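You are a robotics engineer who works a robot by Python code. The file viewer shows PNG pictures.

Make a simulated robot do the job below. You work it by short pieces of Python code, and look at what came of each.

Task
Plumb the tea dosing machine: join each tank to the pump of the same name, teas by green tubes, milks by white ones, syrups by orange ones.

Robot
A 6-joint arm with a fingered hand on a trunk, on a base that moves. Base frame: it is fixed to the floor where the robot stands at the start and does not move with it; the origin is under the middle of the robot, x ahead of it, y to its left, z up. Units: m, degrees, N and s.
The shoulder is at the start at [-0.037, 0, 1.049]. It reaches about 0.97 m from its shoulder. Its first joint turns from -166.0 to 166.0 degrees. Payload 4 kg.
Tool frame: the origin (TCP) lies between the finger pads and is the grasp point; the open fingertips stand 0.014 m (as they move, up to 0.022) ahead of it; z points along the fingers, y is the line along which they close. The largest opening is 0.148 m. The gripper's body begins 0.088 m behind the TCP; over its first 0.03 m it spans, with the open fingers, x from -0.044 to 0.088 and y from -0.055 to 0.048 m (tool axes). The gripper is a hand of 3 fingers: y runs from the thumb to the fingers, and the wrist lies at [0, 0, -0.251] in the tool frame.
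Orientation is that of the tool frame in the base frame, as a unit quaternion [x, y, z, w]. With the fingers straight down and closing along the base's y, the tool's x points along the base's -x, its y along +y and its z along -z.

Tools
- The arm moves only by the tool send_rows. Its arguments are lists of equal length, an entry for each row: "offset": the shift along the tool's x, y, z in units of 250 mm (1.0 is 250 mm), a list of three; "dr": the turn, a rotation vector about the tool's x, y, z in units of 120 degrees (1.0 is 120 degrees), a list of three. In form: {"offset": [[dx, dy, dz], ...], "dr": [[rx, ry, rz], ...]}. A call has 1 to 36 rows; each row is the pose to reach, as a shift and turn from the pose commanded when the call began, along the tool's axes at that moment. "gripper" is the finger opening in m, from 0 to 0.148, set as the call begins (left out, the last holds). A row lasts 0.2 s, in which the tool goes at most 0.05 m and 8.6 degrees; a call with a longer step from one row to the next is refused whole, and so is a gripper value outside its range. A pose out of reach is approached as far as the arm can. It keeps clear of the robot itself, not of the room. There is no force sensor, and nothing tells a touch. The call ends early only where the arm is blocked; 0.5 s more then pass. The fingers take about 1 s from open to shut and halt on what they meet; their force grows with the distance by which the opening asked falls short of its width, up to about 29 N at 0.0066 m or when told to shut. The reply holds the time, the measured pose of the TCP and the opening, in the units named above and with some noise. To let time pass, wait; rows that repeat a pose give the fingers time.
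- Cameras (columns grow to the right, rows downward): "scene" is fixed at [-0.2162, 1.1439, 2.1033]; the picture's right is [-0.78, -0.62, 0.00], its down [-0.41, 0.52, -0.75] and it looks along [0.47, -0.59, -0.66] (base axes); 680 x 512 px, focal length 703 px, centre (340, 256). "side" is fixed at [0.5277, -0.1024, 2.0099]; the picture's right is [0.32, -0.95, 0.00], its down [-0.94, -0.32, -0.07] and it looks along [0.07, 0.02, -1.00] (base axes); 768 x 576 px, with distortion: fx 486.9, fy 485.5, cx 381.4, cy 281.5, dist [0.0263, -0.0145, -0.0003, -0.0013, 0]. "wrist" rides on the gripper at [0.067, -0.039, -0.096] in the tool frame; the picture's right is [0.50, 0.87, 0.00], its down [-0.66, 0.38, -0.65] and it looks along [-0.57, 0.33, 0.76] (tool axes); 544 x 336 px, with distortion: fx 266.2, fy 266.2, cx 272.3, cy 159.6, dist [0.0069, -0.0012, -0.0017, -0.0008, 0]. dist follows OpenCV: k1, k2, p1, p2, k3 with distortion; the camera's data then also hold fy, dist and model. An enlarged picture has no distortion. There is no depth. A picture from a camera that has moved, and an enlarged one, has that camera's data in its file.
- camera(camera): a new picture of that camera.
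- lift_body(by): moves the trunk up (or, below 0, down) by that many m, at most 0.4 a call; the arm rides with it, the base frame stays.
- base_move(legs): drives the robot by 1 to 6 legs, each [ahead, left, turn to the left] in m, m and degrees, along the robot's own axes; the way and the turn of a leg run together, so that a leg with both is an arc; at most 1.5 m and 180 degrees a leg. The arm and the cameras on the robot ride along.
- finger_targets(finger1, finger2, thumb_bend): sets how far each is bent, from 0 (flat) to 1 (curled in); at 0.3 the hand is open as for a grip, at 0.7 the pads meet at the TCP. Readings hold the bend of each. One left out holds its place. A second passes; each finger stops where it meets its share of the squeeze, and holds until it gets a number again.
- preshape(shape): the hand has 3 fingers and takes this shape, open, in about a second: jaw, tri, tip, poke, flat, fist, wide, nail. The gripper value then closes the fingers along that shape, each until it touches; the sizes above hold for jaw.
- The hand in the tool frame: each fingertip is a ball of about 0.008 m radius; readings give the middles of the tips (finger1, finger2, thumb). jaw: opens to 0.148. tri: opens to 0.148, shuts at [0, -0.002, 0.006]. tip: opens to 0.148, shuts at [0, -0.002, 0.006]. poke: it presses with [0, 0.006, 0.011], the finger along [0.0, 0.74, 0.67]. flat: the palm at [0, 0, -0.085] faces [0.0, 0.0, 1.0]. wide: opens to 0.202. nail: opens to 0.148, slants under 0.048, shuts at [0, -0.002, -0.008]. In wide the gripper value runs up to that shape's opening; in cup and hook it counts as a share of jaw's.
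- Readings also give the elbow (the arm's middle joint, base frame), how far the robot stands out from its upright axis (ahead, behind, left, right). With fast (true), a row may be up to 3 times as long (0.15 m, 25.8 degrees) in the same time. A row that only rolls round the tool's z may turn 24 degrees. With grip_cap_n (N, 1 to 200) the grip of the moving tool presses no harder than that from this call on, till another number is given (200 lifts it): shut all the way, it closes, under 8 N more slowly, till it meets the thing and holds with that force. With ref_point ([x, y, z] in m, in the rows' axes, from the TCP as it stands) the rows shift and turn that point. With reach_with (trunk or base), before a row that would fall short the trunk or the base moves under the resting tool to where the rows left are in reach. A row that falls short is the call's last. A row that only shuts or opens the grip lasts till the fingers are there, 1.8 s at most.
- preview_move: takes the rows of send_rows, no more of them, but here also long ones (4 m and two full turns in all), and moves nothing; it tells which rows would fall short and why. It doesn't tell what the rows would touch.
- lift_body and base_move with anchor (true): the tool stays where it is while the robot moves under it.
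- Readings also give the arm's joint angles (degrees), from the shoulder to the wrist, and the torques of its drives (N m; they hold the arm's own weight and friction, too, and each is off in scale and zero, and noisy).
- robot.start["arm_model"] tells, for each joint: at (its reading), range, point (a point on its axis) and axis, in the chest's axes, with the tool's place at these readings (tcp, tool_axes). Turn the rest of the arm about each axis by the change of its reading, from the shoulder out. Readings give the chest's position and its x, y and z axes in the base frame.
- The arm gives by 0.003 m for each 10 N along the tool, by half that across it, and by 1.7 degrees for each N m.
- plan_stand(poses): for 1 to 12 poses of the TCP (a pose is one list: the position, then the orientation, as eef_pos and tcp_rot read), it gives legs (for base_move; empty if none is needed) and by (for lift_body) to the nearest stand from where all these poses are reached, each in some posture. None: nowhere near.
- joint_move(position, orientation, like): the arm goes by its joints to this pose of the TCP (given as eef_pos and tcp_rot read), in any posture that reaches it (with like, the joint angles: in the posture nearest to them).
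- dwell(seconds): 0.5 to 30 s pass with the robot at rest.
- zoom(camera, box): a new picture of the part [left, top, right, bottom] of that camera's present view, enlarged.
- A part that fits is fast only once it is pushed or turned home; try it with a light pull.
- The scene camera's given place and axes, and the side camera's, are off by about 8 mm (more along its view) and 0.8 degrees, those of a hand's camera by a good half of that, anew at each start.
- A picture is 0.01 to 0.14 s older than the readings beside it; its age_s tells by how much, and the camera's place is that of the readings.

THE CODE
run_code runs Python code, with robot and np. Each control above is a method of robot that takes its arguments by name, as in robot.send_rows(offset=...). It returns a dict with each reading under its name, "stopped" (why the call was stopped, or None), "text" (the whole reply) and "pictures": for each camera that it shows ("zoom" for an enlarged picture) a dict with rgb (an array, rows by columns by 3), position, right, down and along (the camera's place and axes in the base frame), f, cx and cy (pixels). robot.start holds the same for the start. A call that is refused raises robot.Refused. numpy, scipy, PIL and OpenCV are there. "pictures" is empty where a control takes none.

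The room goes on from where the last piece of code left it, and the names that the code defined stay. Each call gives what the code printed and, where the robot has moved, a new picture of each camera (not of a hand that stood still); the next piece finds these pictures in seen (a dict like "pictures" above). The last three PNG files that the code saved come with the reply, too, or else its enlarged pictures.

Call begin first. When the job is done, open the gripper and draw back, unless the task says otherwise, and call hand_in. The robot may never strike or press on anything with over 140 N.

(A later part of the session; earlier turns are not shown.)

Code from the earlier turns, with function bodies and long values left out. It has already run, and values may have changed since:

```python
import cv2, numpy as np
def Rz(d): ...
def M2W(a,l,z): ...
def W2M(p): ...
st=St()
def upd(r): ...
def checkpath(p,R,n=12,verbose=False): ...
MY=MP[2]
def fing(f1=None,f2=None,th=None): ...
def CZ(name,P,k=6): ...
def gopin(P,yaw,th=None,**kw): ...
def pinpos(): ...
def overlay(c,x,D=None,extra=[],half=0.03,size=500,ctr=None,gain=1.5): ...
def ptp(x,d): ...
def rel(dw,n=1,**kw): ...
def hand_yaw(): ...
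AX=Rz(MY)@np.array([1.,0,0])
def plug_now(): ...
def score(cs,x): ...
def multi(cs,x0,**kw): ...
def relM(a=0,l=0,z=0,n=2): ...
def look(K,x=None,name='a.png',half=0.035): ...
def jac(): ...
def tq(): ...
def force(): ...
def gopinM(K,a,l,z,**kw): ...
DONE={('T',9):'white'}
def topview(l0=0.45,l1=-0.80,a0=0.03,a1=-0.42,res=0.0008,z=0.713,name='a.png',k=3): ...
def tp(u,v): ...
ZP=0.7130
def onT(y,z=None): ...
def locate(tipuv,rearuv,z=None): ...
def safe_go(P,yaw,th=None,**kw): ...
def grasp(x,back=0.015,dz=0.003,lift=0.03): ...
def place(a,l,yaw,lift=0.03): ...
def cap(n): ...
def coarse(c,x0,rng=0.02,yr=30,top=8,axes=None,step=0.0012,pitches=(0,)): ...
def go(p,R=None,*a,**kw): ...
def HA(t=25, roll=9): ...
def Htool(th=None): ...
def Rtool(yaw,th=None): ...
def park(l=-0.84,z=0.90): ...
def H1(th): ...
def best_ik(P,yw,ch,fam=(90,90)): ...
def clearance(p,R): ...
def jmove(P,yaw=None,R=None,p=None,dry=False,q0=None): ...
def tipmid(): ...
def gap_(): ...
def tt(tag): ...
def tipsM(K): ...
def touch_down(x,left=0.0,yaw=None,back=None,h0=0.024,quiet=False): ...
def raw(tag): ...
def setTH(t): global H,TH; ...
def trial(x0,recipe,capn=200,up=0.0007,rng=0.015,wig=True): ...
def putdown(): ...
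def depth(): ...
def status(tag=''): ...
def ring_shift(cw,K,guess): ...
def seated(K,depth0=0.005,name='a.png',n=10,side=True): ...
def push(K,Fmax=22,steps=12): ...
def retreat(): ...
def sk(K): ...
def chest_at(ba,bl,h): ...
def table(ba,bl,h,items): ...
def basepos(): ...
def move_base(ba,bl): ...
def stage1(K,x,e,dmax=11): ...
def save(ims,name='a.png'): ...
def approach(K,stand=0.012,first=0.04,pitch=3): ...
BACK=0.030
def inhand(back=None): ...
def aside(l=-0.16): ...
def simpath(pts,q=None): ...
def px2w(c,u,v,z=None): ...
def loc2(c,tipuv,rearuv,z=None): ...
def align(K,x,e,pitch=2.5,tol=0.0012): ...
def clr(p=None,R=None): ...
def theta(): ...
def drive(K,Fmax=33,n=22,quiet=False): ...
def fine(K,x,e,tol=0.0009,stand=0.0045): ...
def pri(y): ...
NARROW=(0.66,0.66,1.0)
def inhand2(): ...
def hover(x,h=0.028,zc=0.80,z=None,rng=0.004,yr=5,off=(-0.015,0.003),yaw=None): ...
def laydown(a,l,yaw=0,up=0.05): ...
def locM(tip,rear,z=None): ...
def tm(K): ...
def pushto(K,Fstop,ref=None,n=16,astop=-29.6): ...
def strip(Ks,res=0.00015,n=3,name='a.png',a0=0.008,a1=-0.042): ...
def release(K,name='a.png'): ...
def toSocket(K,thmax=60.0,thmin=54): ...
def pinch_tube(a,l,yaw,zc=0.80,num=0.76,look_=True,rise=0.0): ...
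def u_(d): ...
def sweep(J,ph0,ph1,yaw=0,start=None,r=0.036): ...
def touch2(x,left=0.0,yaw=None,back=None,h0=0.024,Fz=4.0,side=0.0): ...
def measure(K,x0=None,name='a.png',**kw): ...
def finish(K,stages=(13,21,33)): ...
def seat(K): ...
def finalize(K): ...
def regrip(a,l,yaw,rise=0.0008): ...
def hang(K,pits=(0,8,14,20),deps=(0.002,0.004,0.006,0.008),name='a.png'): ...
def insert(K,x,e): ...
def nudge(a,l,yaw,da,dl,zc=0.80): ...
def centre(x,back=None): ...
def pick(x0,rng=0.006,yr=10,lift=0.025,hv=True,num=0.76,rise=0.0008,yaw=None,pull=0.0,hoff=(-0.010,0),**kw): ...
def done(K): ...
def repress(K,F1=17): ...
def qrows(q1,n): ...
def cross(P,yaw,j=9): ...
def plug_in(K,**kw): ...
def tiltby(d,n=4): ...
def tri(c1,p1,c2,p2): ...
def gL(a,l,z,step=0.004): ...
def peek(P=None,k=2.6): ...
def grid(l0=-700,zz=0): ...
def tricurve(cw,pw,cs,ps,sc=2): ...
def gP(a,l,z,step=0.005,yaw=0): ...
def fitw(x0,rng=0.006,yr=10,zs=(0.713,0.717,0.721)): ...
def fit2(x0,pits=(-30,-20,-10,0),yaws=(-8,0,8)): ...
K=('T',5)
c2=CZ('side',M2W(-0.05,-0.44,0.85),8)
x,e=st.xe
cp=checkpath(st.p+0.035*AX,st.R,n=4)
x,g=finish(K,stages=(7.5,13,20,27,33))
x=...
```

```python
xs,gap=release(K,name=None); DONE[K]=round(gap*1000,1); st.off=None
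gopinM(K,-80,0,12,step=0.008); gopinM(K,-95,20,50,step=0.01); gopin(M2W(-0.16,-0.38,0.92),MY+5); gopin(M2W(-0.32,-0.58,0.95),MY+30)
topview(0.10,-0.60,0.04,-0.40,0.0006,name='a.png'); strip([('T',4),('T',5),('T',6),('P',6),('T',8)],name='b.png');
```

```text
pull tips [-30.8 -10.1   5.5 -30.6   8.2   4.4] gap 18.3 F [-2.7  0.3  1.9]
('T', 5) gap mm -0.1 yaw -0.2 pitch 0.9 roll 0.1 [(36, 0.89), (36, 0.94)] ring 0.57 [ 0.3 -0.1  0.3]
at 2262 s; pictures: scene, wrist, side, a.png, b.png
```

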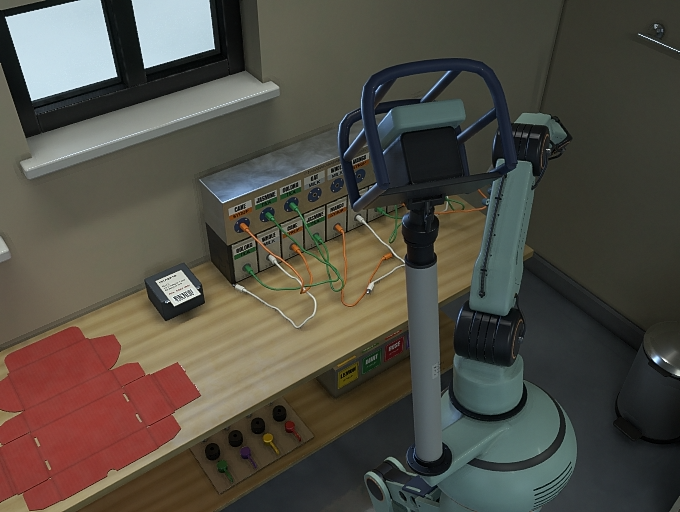

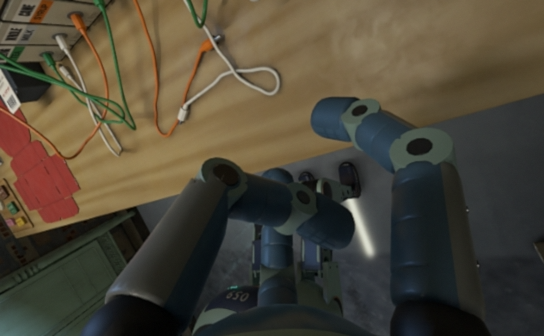

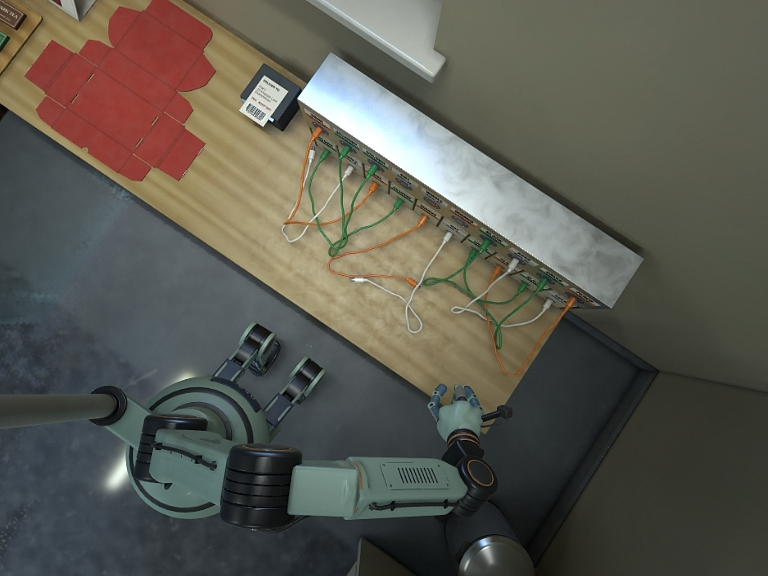

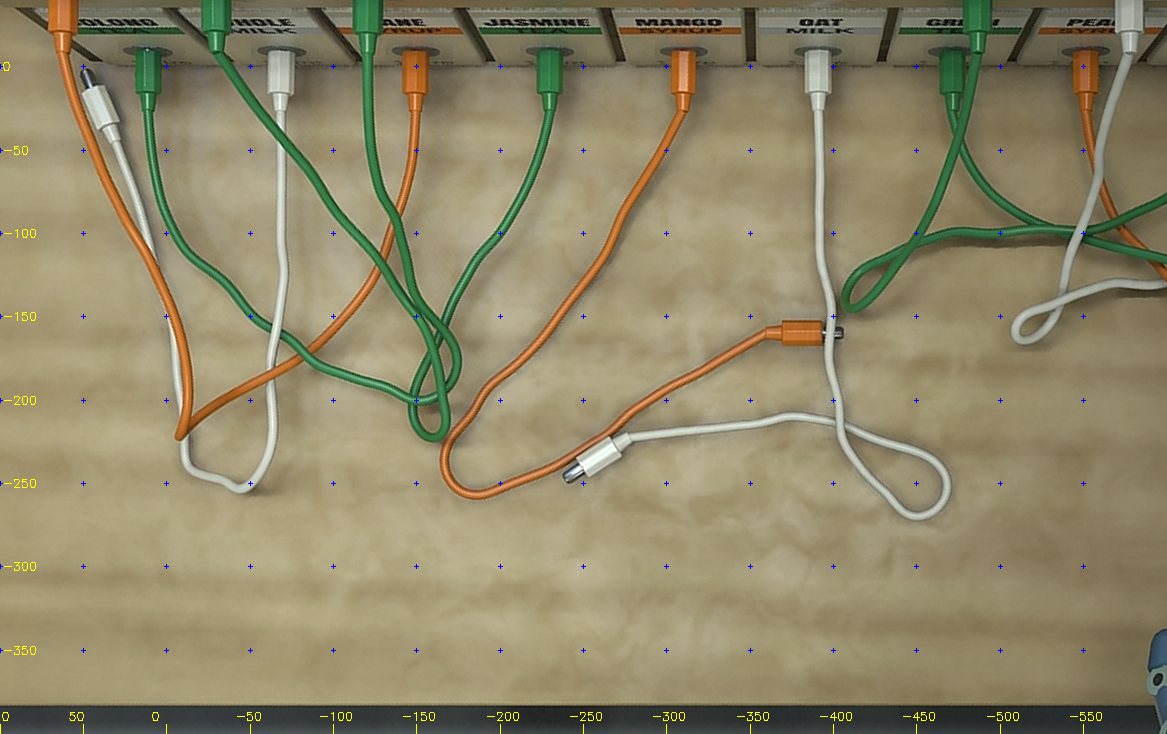

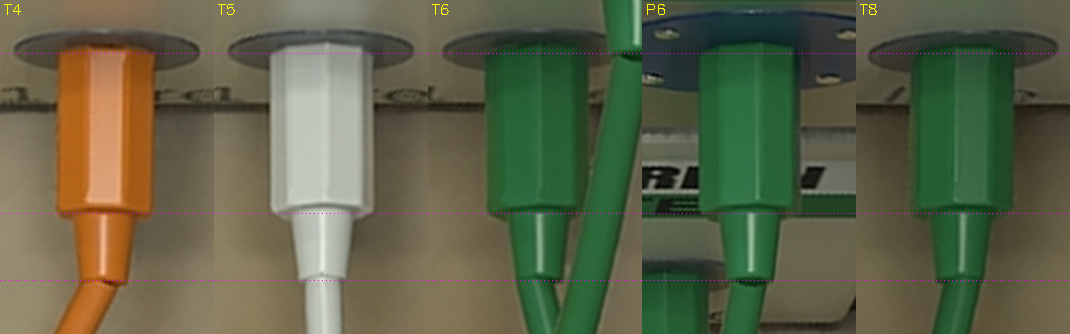

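```python
table(-0.688,0.0,1.03,[sk(('P',3)),('n',(-0.219,-0.31,0.7135),95),('pick',(-0.26,-0.275,0.713),80),('mid',(-0.2,-0.25,0.88),30)])
gopin(M2W(-0.30,-0.50,0.97),MY+40)
move_base(-0.688,0.0)
gopin(M2W(-0.25,-0.32,0.85),MY+90)
nudge(-0.2185,-0.312,95,-0.045,0.005)
gopin(M2W(-0.31,-0.45,0.88),MY+70)
topview(-0.12,-0.52,-0.08,-0.36,0.0004,name='a.png');
```

```text
-- base -0.688 0.0 1.03
('P', 3) [array([ 24.,  35.,  75.,  31.,  33., 136.])]
n [array([40., 66., 49., 29., 84., 34.])]
pick [array([42., 53., 78., 38., 66., 33.])]
mid [array([ 39.,  26., 100.,  55.,  47.,  73.])]
base (array([-0.6913,  0.0021]), np.float64(-0.06397326302355033)) hand [-0.2982 -0.3297  0.9704]
down [  1.7 -13.5  -0.3   0.4  12.4   0.9] gap 26.0 [0.66, 0.66, 1.0]
at 2278 s; pictures: scene, wrist, side, a.png
```

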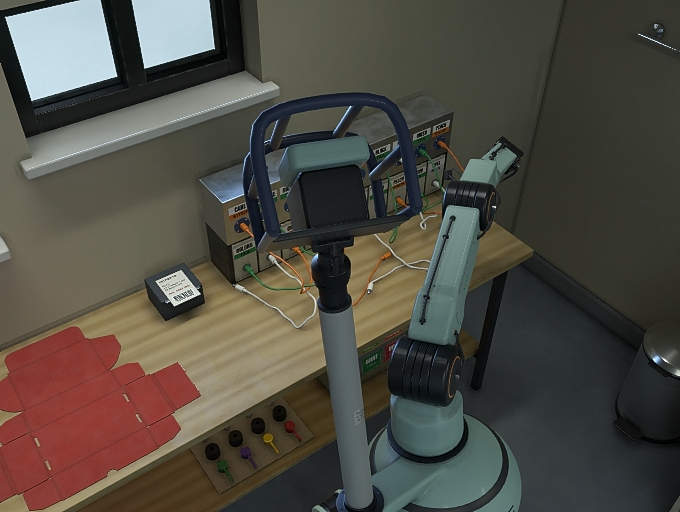

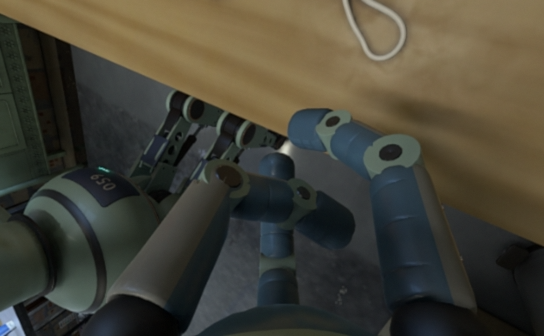

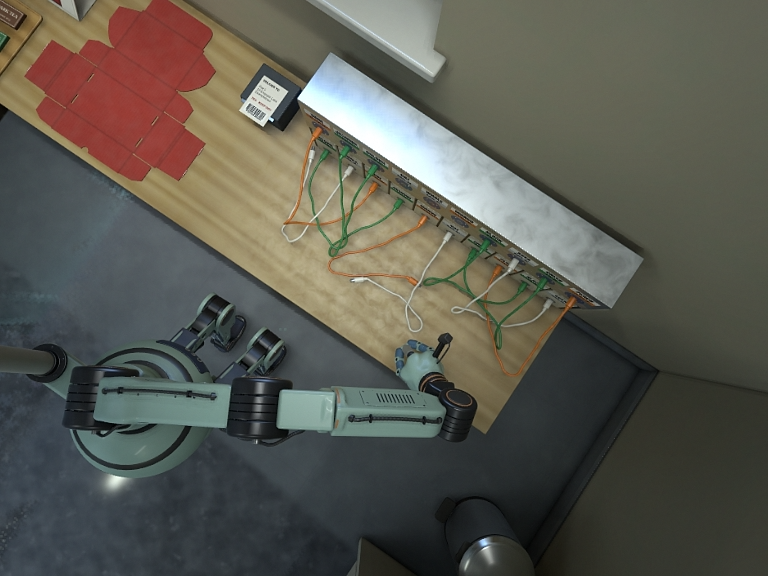

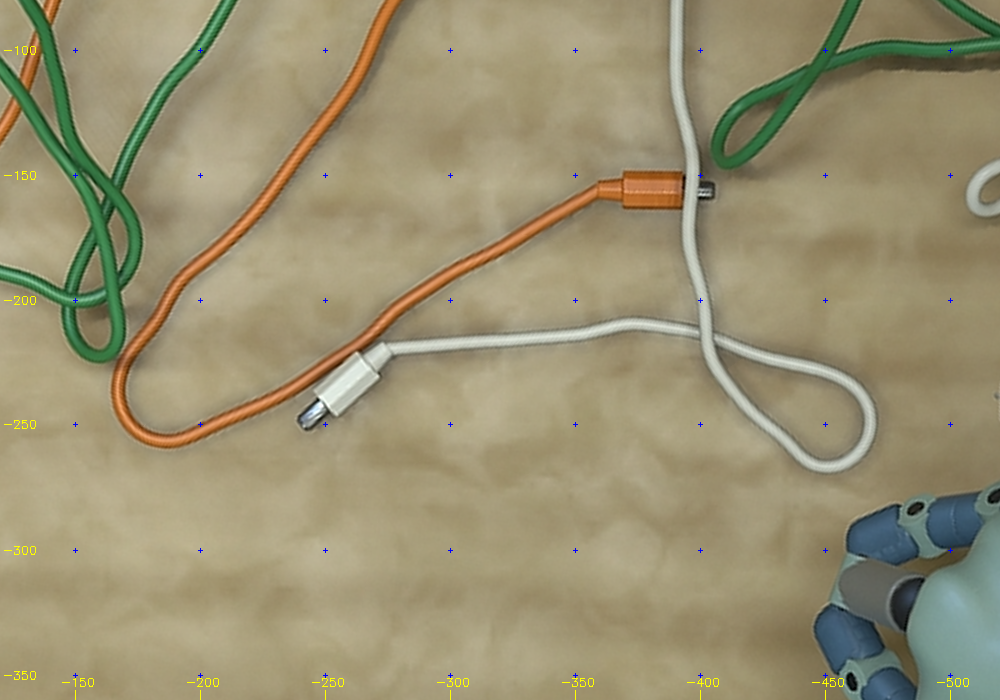

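```python
w=np.zeros(3)
gopin(M2W(-0.23,-0.32,0.82),MY+95); fing(*NARROW); gopin(M2W(-0.2175,-0.308,0.735),MY+95,step=0.015); gopin(M2W(-0.2175,-0.308,0.7145),MY+95,step=0.006); st.t0=tq(); tt('down')
gopin(M2W(-0.258,-0.306,0.7145),MY+95,step=0.005); upd(robot.dwell(seconds=0.5)); tt('pushed'); print(W2M(pinpos()),force(),st.q)
cw=CZ('wrist',M2W(-0.26,-0.27,0.713),2.2); cs=CZ('side',M2W(-0.26,-0.27,0.713),7); save([cw['rgb']],'a.png'); save([cs['rgb']],'b.png')
```

```text
down [  0.5 -12.7   1.6   1.3  13.5   0.9] gap 26.2 [0.66, 0.66, 1.0]
pushed [  0.2 -12.8   0.1   1.3  13.5   0.9] gap 26.3 [0.66, 0.66, 1.0]
[-0.2575 -0.3061  0.7145] [-0.6  0.8 -1.2] [42.  60.5 62.3 29.3 77.6 28.4]
at 2286 s; pictures: scene, wrist, side, a.png, b.png
```

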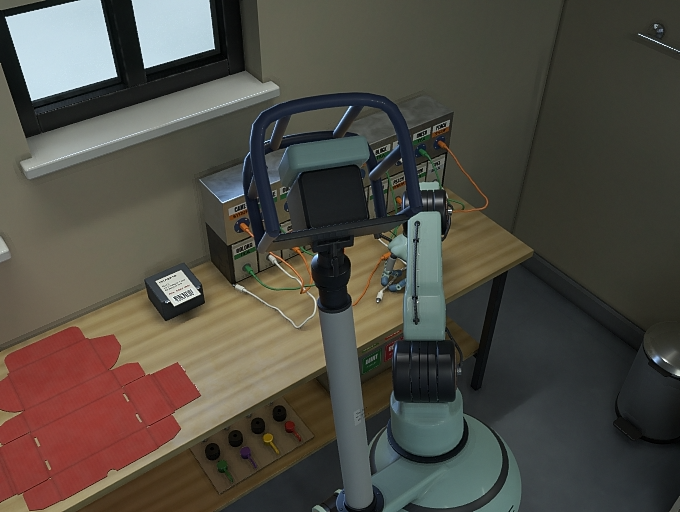

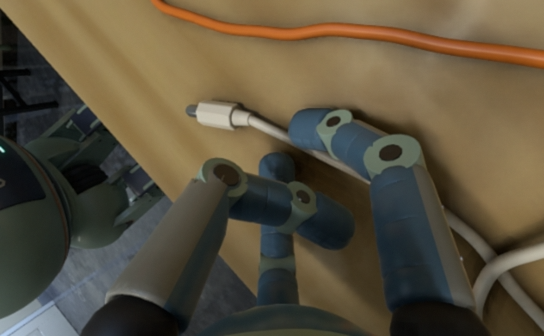

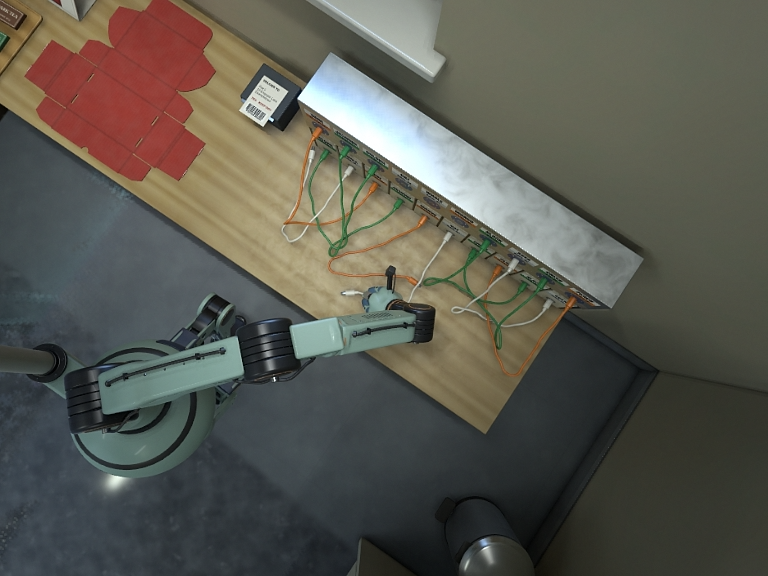

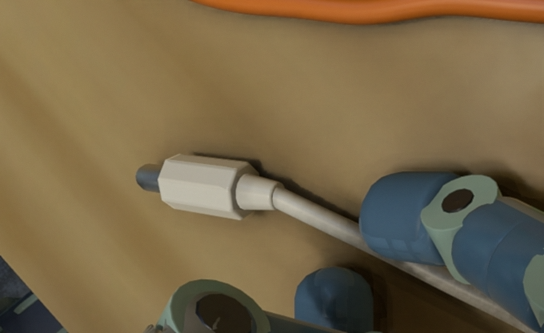

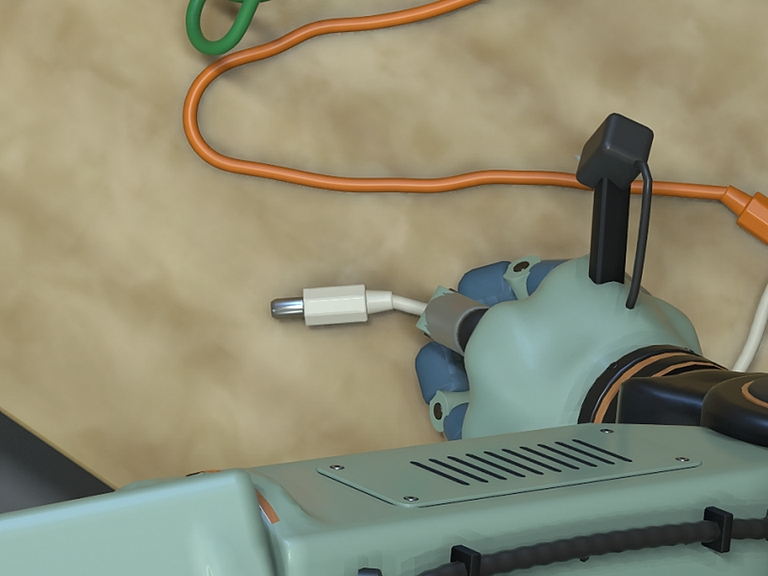

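```python
tip=px2w(cw,137,177); rear=px2w(cw,245,193); ax=(tip-rear)/np.linalg.norm(tip-rear); x0=np.r_[tip-0.013*ax,np.degrees(np.arctan2(ax[1],ax[0])),0,0]
def wfit(x0,rng=0.005,yr=10,dz=0.0):
    cw=CZ('wrist',ptp(x0,[-0.006,0,0]),3.4)
    y,q_=multi([cw],x0,prior=lambda v:[(v[2]-ZP-dz)/4e-4,v[4]/4],starts=coarse(cw,x0,rng,yr)+[x0])
    C=ptp(y,[-BACK,0,0]); d=Rz(hand_yaw()).T@(C-pinpos())*1000
    print((y[3:]-[MY,0,0]).round(1),q_,'cone',(W2M(C)*1000).round(1),'in hand frame',d.round(1),'yaw diff',round(y[3]-hand_yaw(),1)); st.ims=[overlay(cw,y,size=450)]; save(st.ims); return y
y=wfit(x0); C=W2M(ptp(y,[-BACK,0,0]))
simpath([(C[0],C[1],0.7145,y[3]-MY)])
```

```text
[129.8  -1.2  -5.7] [(51, 0.75, 0.54)] cone [-266.7 -272.9  713.7] in hand frame [33.8  6.3 -0.9] yaw diff 35.0
(np.float64(-0.2666801414195745), np.float64(-0.2728805364350758), 0.7145, np.float64(129.7621485418039)) [34. 61. 58. 14. 84.  9.] 0.0 min|J6| 79 clear 0.179
at 2286 s; pictures: a.png
```

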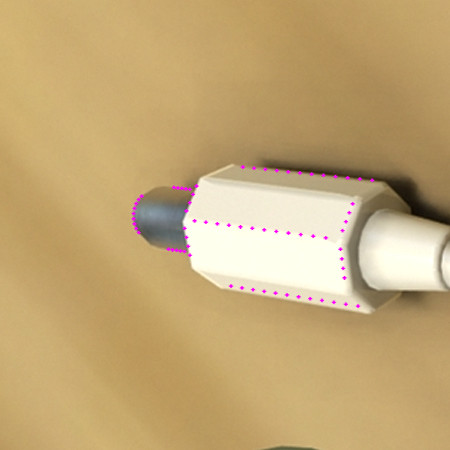

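```python
gopin(M2W(-0.2625,-0.292,0.7148),MY+110,step=0.003,astep=3); gopin(M2W(-0.264,-0.281,0.7148),MY+125,step=0.003,astep=3); upd(robot.dwell(seconds=0.5)); tt('slid'); print(force())
y=wfit(y,rng=0.007,yr=15)
```

```text
slid [  0.2 -12.8   0.1   1.3  13.5   0.9] gap 26.3 [0.66, 0.66, 1.0]
[-1.1  0.  -0.7]
[127.   -1.9   4.7] [(69, 0.78, 0.72)] cone [-264.5 -272.8  714.7] in hand frame [ 7.3 -4.5  0.9] yaw diff 2.1
at 2290 s; pictures: scene, wrist, side, a.png
```

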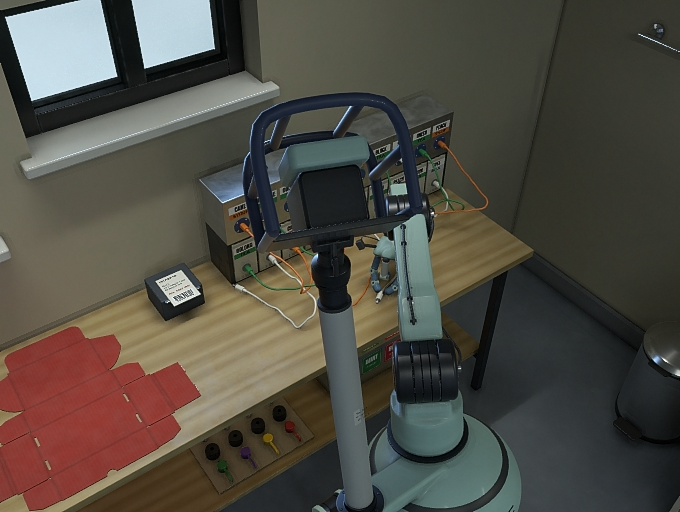

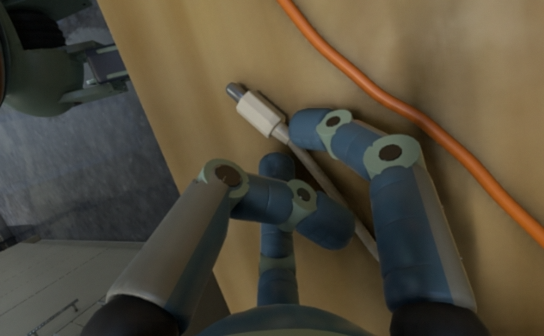

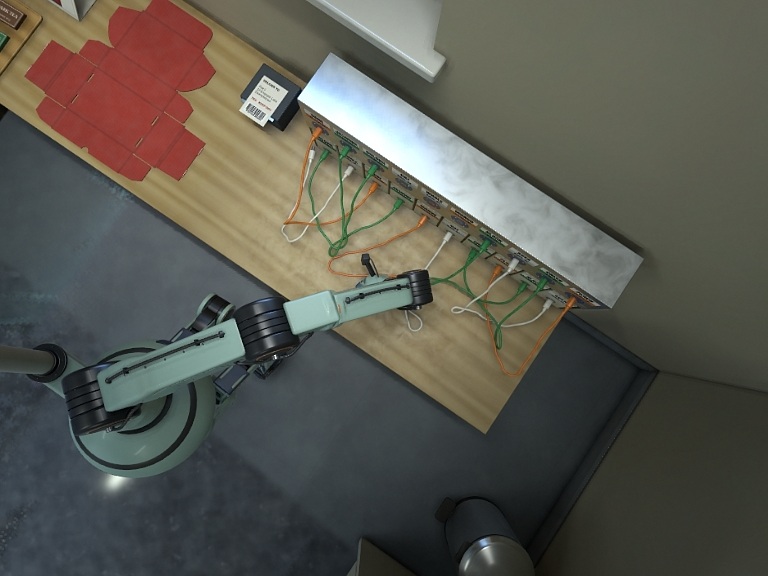

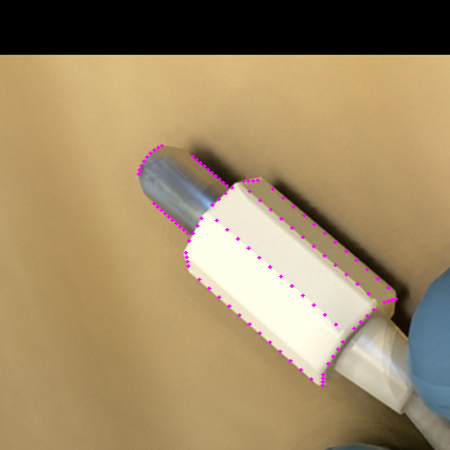

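```python
rel(Rz(hand_yaw())@[0.0065,-0.0015,-0.0003],3); upd(robot.dwell(seconds=0.5)); y=wfit(y,rng=0.004,yr=10); tt('at'); print(force(),W2M(pinpos()))
d=Rz(hand_yaw()).T@(ptp(y,[-BACK,0,0])-pinpos())
if abs(d[0])>0.0012: rel(Rz(hand_yaw())@[d[0]*0.8,0,0],2)
fing(0.76,0.76); tt('shut'); rel([0,0,0.025],5); upd(robot.dwell(seconds=0.5)); tt('lifted'); x=inhand()
```

```text
[128.1  -1.8   5.1] [(67, 0.79, 0.73)] cone [-264.5 -273.3  714.6] in hand frame [-0.7 -2.5  0.2] yaw diff 3.1
at [  0.2 -12.8   0.1   1.3  13.5   0.9] gap 26.3 [0.66, 0.66, 1.0]
[-1.3  0.  -0.6] [-0.2669 -0.2741  0.7143]
shut [ 6.6 -8.3  7.4  6.1  7.9  8.4] gap 16.2 [0.71, 0.72, 1.0]
lifted [ 6.6 -8.3  7.4  6.1  7.9  8.4] gap 16.2 [0.71, 0.72, 1.0]
in hand: yaw -1.8 pitch 6.9 roll -18.2 tips in plug [-30.1  -1.2   3.7] gap 16.2 [(65, 1.0, 0.7)]
at 2294 s; pictures: scene, wrist, side, a.png
```

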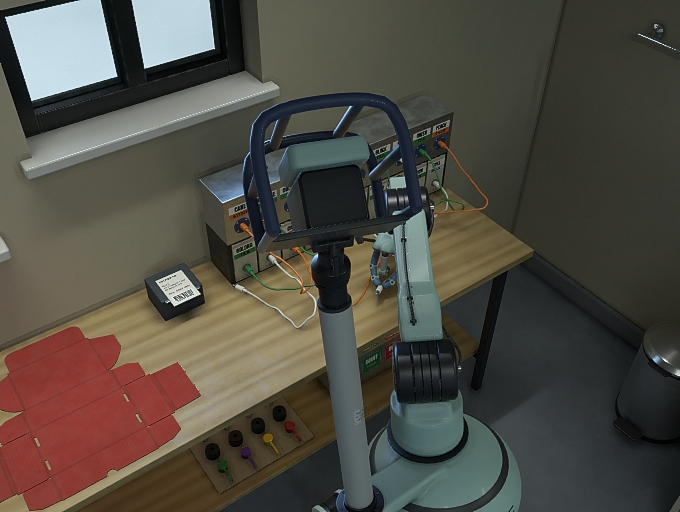

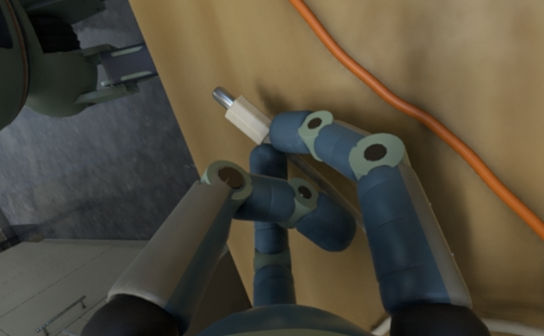

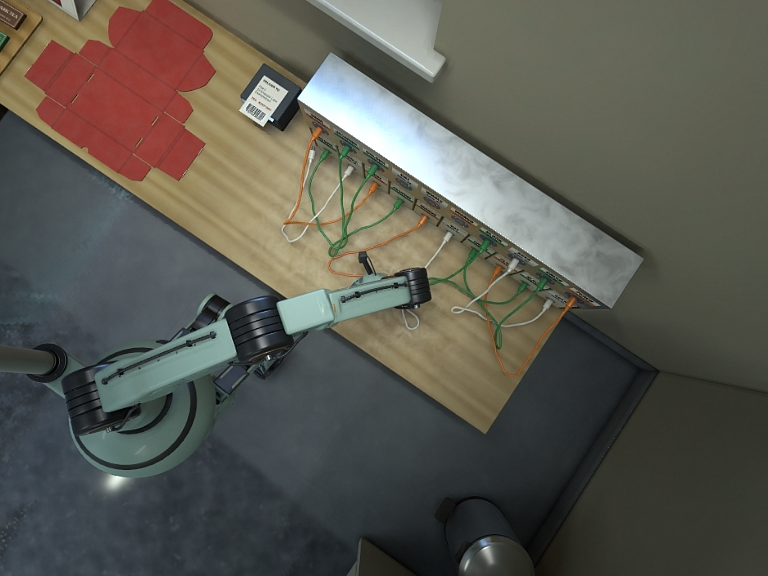

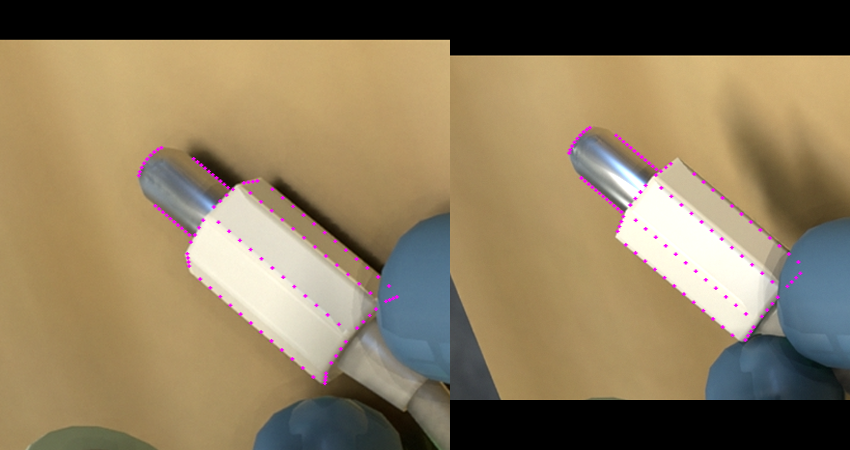

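```python
gopin(M2W(-0.258,-0.275,0.735),MY+80,step=0.008,astep=4); upd(robot.dwell(seconds=0.5)); tt('turned'); x=inhand2()
```

```text
turned [ 6.6 -8.3  7.4  6.1  7.9  8.4] gap 16.2 [0.71, 0.72, 1.0]
in hand: yaw 0.2 pitch 8.4 roll 21.3 tips in plug [-32.4   1.    4.6] gap 16.2 [(72, 1.0, 0.79)]
2 cams: yaw 0.8 pitch 7.5 tips in plug [-31.9   2.2   2.6] [(71, 0.96, 0.72), (87, 0.44, 0.38)]
at 2298 s; pictures: scene, wrist, side, a.png
```

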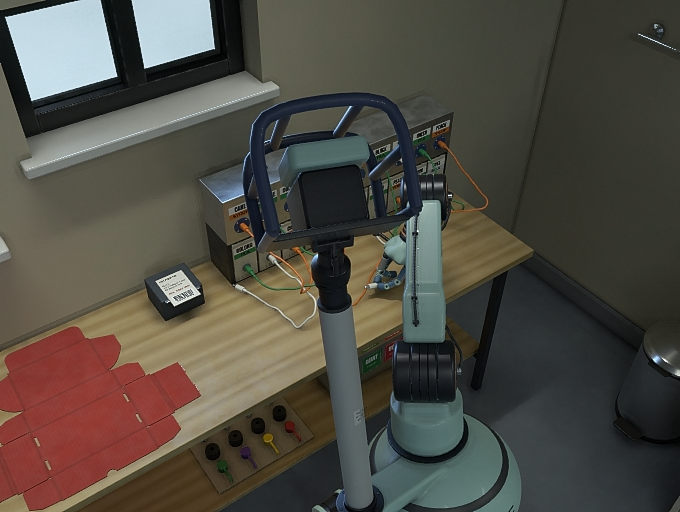

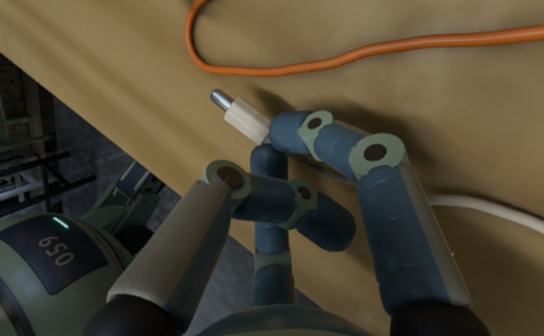

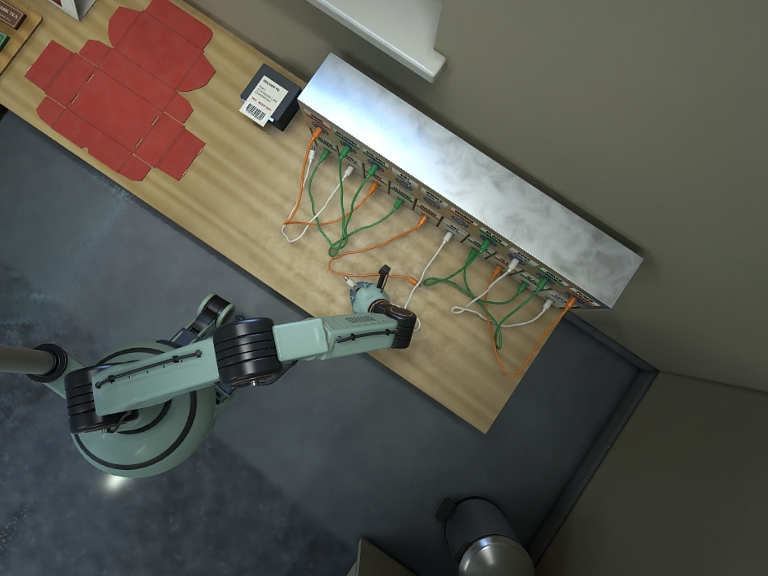

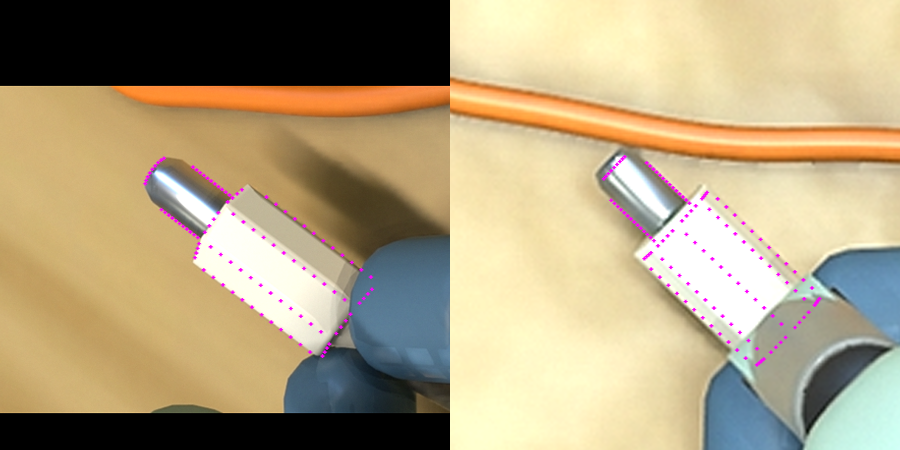

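```python
gopin(M2W(-0.272,-0.278,0.728),MY+100,step=0.008,astep=4); x=plug_now(); gopin(M2W(-0.272,-0.278,0.7135),MY+100,step=0.004); upd(robot.dwell(seconds=0.5)); st.t0=tq(); y=plug_now(); y[2]=ZP; y[4]=0
fing(0.675,0.675,1.0); upd(robot.dwell(seconds=0.5)); tt('loose'); print(force(),W2M(pinpos()))
y=wfit(y,rng=0.005,yr=12)
```

```text
loose [  2.1 -14.7   2.1   2.4   9.5   2.4] gap 24.2 [0.67, 0.68, 1.0]
[ 0.1  0.1 -0.4] [-0.271  -0.2772  0.7135]
[105.2  -2.1  28.2] [(65, 0.43, 0.32)] cone [-274.2 -274.1  714. ] in hand frame [3.7 2.7 0.5] yaw diff 5.4
at 2303 s; pictures: scene, wrist, side, a.png
```

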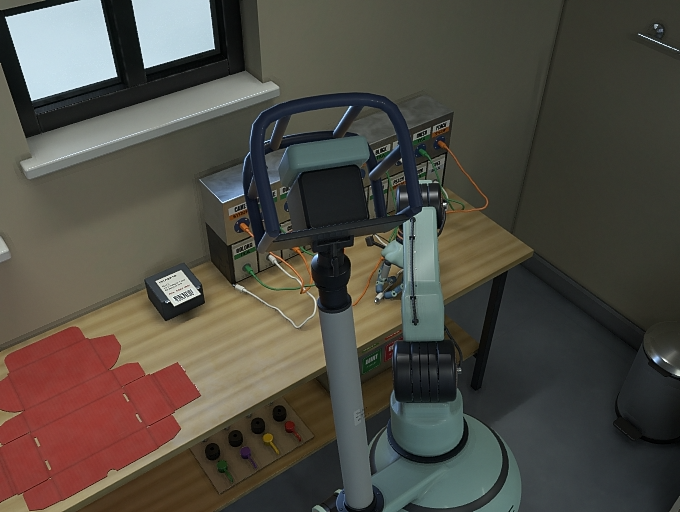

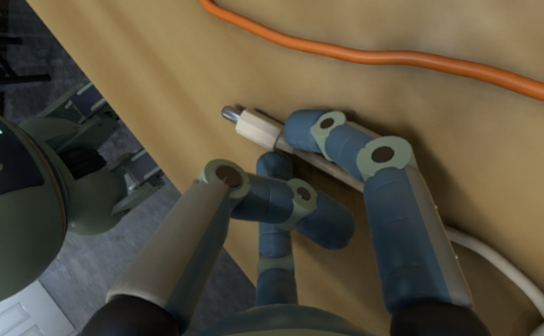

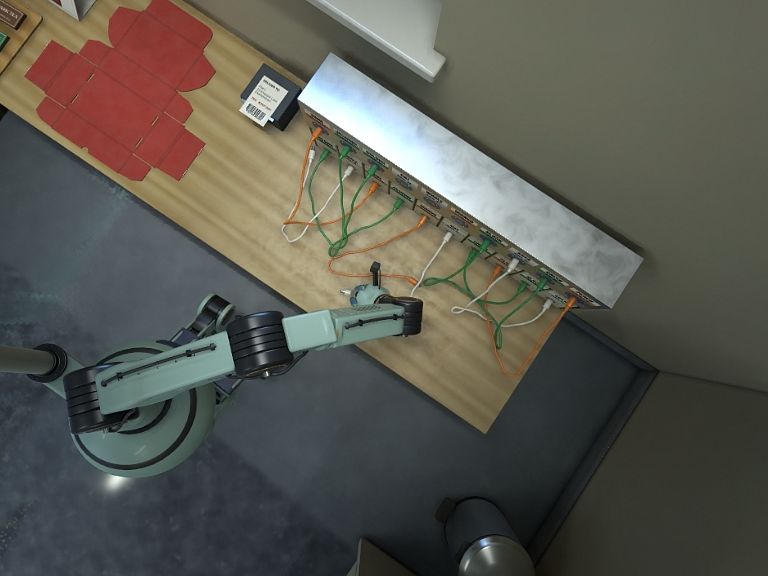

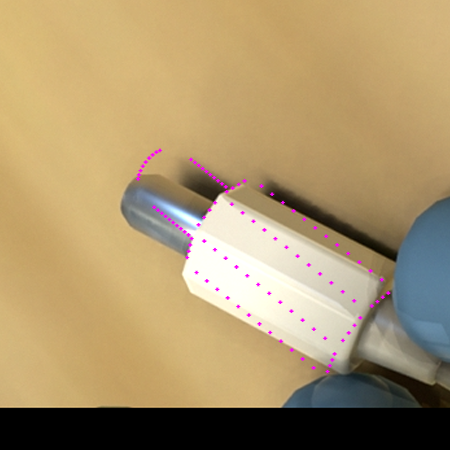

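```python
y[3]=MY+116; y[:3]=M2W(-0.285,-0.247,ZP); y=wfit(y,rng=0.007,yr=10)
fing(*NARROW); C=ptp(y,[-BACK,0,0]); C[2]=0.7127
gopin(C+Rz(y[3])@[0,0.0012,0],y[3],step=0.002,astep=3); upd(robot.dwell(seconds=0.5)); tt('at'); print(force(),W2M(pinpos())); y=wfit(y,rng=0.005,yr=10)
```

```text
[113.9   5.1  46.7] [(69, 0.77, 0.64)] cone [-271.9 -272.7  710.8] in hand frame [ 4.6  0.2 -2.8] yaw diff 14.1
at [ -2.2 -14.1   1.2   1.3  13.8   1. ] gap 28.1 [0.66, 0.67, 1.0]
[ 0.4 -0.9 -2.4] [-0.2728 -0.274   0.712 ]
[119.5   2.4  46.9] [(71, 0.77, 0.68)] cone [-271.2 -272.1  712.1] in hand frame [ 1.  -2.3  0.1] yaw diff 5.5
at 2307 s; pictures: scene, wrist, side, a.png
```

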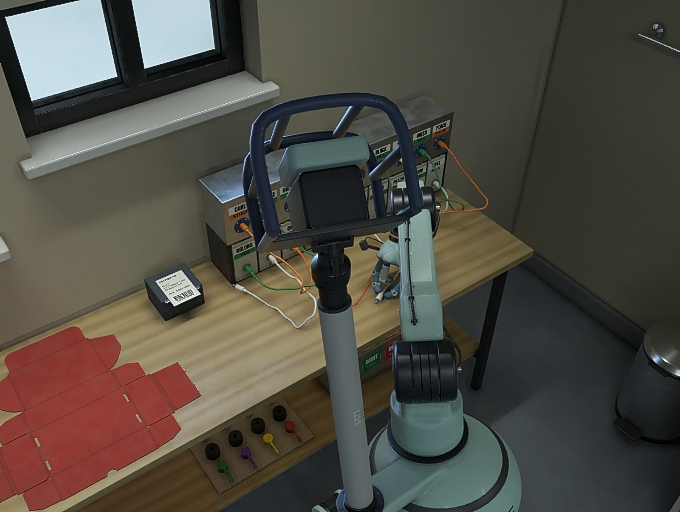

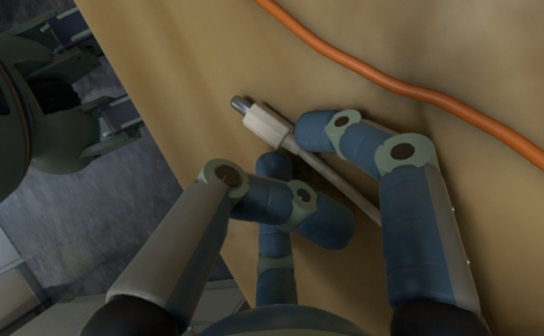

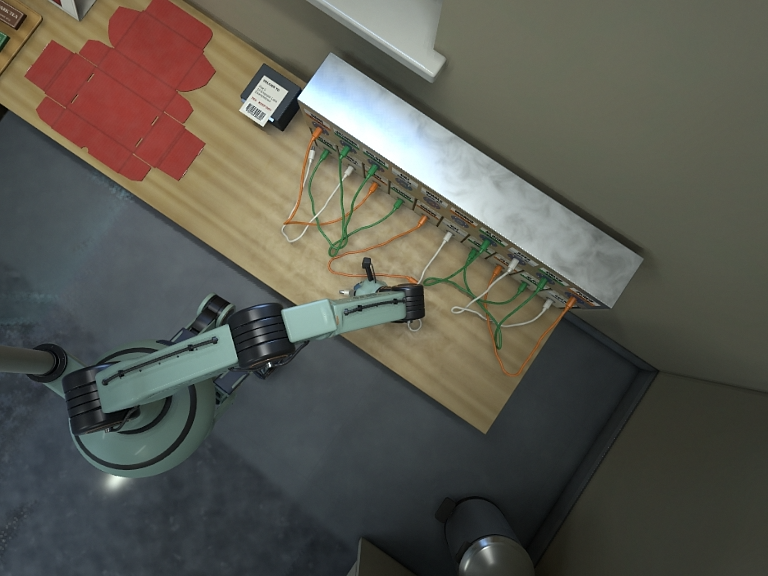

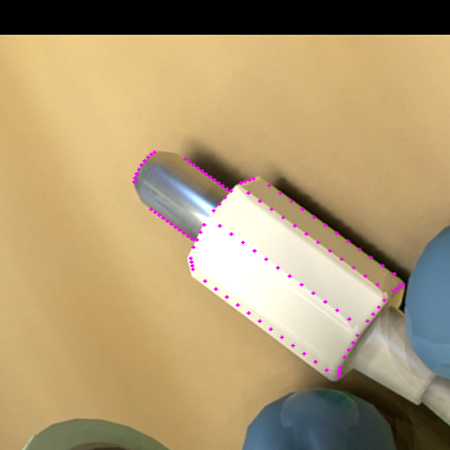

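```python
gopin(pinpos()+[0,0,0.0008]+Rz(hand_yaw())@[0.0008,0,0],hand_yaw()+3,step=0.002,astep=2); upd(robot.dwell(seconds=0.5)); tt('at'); print(force(),W2M(pinpos()))
fing(0.76,0.76); tt('shut'); rel([0,0,0.025],5); upd(robot.dwell(seconds=0.5)); tt('lifted'); st.ims=[]; x=inhand()
```

```text
at [  0.4 -12.8  -0.2   0.8  12.7   1.6] gap 25.6 [0.66, 0.67, 1.0]
[ 0.2 -0.4 -1.7] [-0.2745 -0.2734  0.713 ]
shut [ 5.3 -8.9  6.4  5.9  5.6  8.5] gap 14.7 [0.71, 0.72, 1.0]
lifted [ 5.3 -8.9  6.4  5.9  5.6  8.5] gap 14.7 [0.71, 0.72, 1.0]
in hand: yaw -4.8 pitch 6.1 roll 13.8 tips in plug [-31.2   0.7   3.8] gap 14.7 [(73, 0.86, 0.73)]
at 2311 s; pictures: scene, wrist, side, a.png
```

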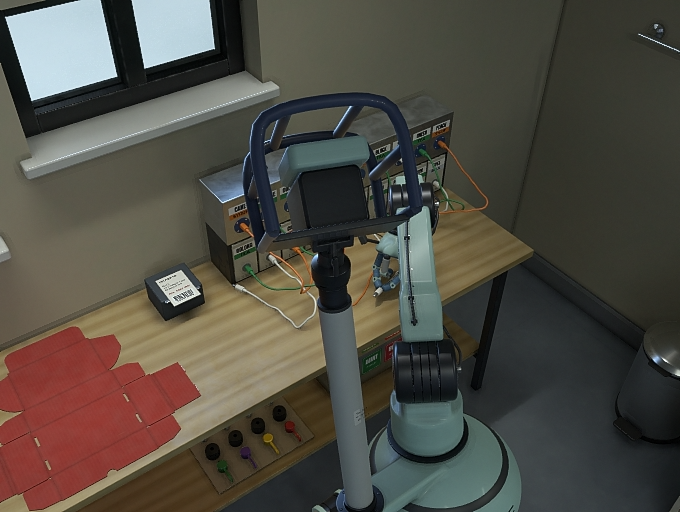

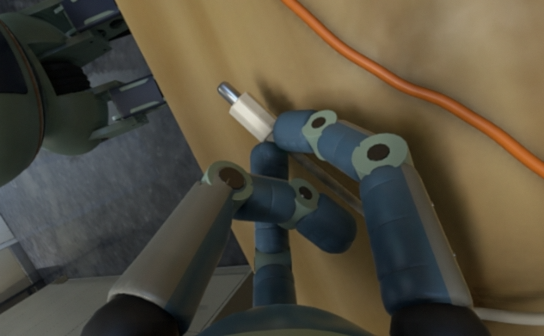

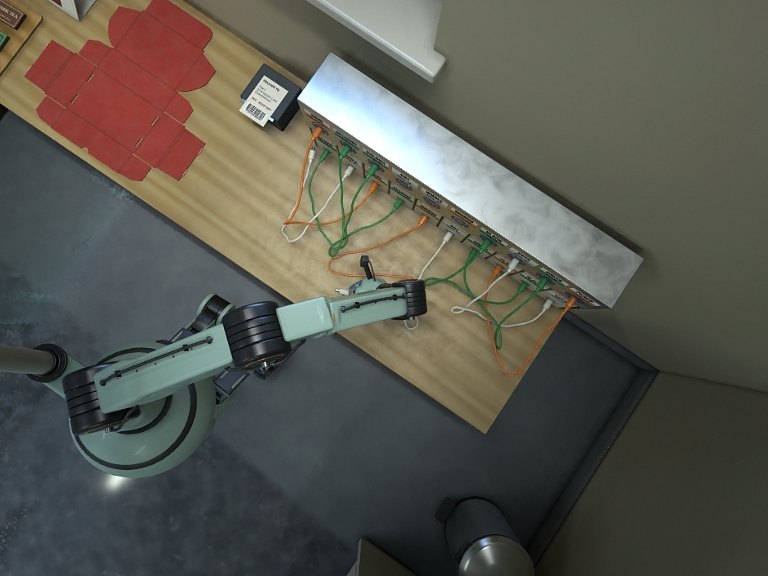

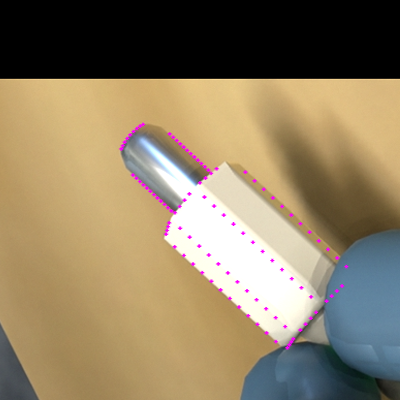

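```python
P0=pinpos(); gopin(np.r_[P0[:2],0.7135],hand_yaw(),step=0.004); upd(robot.dwell(seconds=0.5)); st.t0=tq(); y=plug_now(); y[2]=ZP; y[4]=0
fing(0.675,0.675,1.0); upd(robot.dwell(seconds=0.5)); tt('loose'); y[3]+=8; y[:3]=ptp(np.r_[pinpos()[:2],ZP,y[3],0,0],[0.034,0,0]); y=wfit(y,rng=0.006,yr=12)
C=ptp(y,[-BACK,0,0]); d=Rz(hand_yaw()).T@(C-pinpos()); gopin(pinpos()+Rz(hand_yaw())@[d[0],0,0]+[0,0,0.0005],hand_yaw()+np.clip(y[3]-hand_yaw(),-8,8),step=0.002,astep=3); upd(robot.dwell(seconds=0.5))
y=wfit(y,rng=0.004,yr=8); print(W2M(pinpos())); tt('at')
```

```text
loose [  1.6 -14.5   1.9   1.5  11.5   1.8] gap 26.0 [0.66, 0.68, 1.0]
[119.8   2.    4.1] [(70, 0.79, 0.68)] cone [-275.1 -270.4  712.5] in hand frame [ 2.3  0.5 -1.3] yaw diff 2.7
[120.6   1.5   5.7] [(70, 0.8, 0.7)] cone [-275.6 -268.3  712.7] in hand frame [ 2.4 -0.4 -1.1] yaw diff 0.7
[-0.2748 -0.2706  0.7138]
at [  1.4 -12.3  -0.1   1.1  11.6   0.9] gap 23.9 [0.67, 0.67, 1.0]
at 2317 s; pictures: scene, wrist, side, a.png
```

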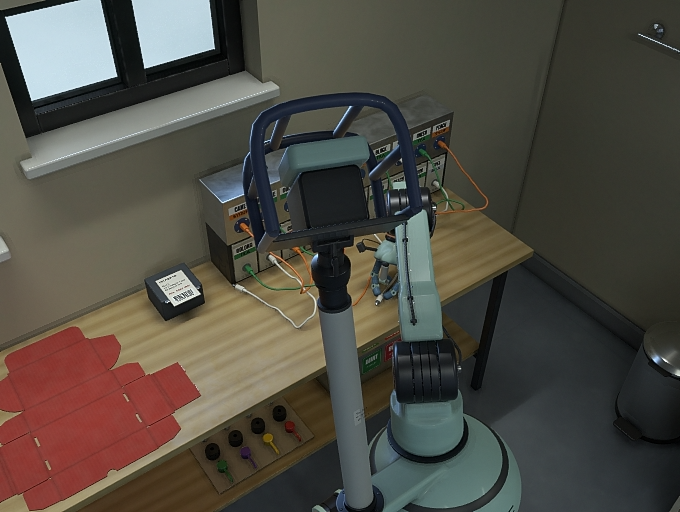

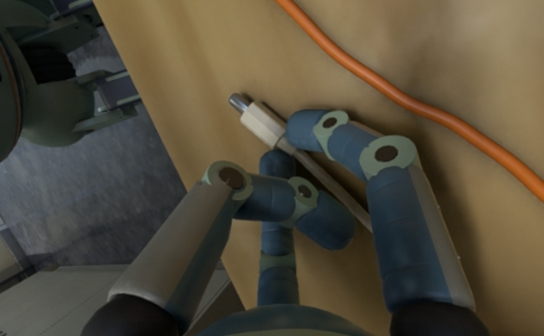

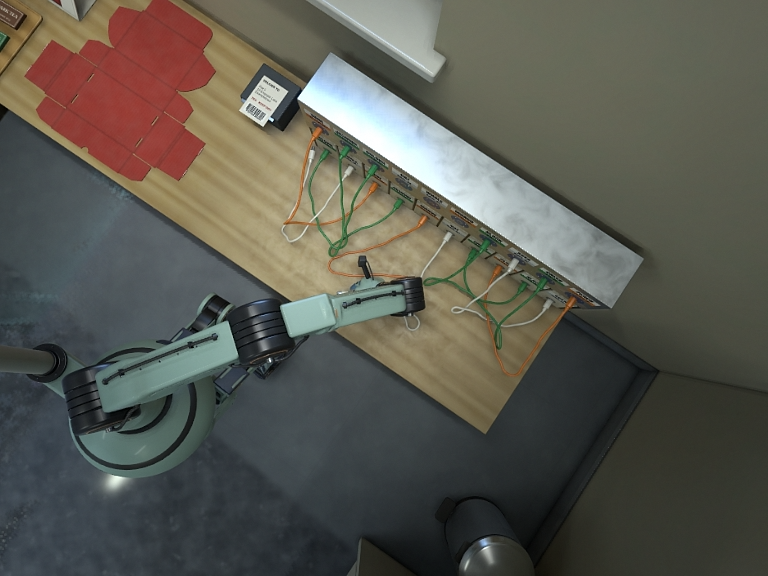

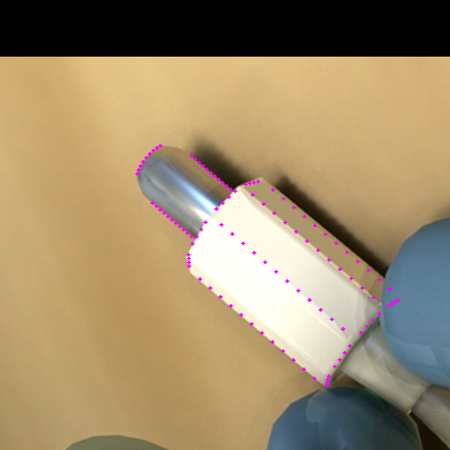

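```python
rel([0,0,-0.0028],2); upd(robot.dwell(seconds=0.5)); tt('low'); print(force(),W2M(pinpos()))
fing(0.76,0.76); tt('shut'); rel([0,0,0.027],5); upd(robot.dwell(seconds=0.5)); tt('lifted'); st.ims=[]; x=inhand()
```

```text
low [  1.8 -11.2   2.4   1.9  12.1   1.3] gap 23.3 [0.68, 0.67, 1.0]
[-0.1 -0.2 -3.4] [-0.2757 -0.271   0.7125]
shut [ 4.9 -8.6  6.2  4.9  9.4  4.9] gap 18.0 [0.71, 0.7, 1.0]
lifted [ 4.9 -8.6  6.2  4.9  9.4  4.9] gap 18.0 [0.71, 0.7, 1.0]
in hand: yaw 0.2 pitch 3.2 roll 1.6 tips in plug [-30.1   1.2   0.8] gap 18.0 [(65, 0.98, 0.73)]
at 2321 s; pictures: scene, wrist, side, a.png
```

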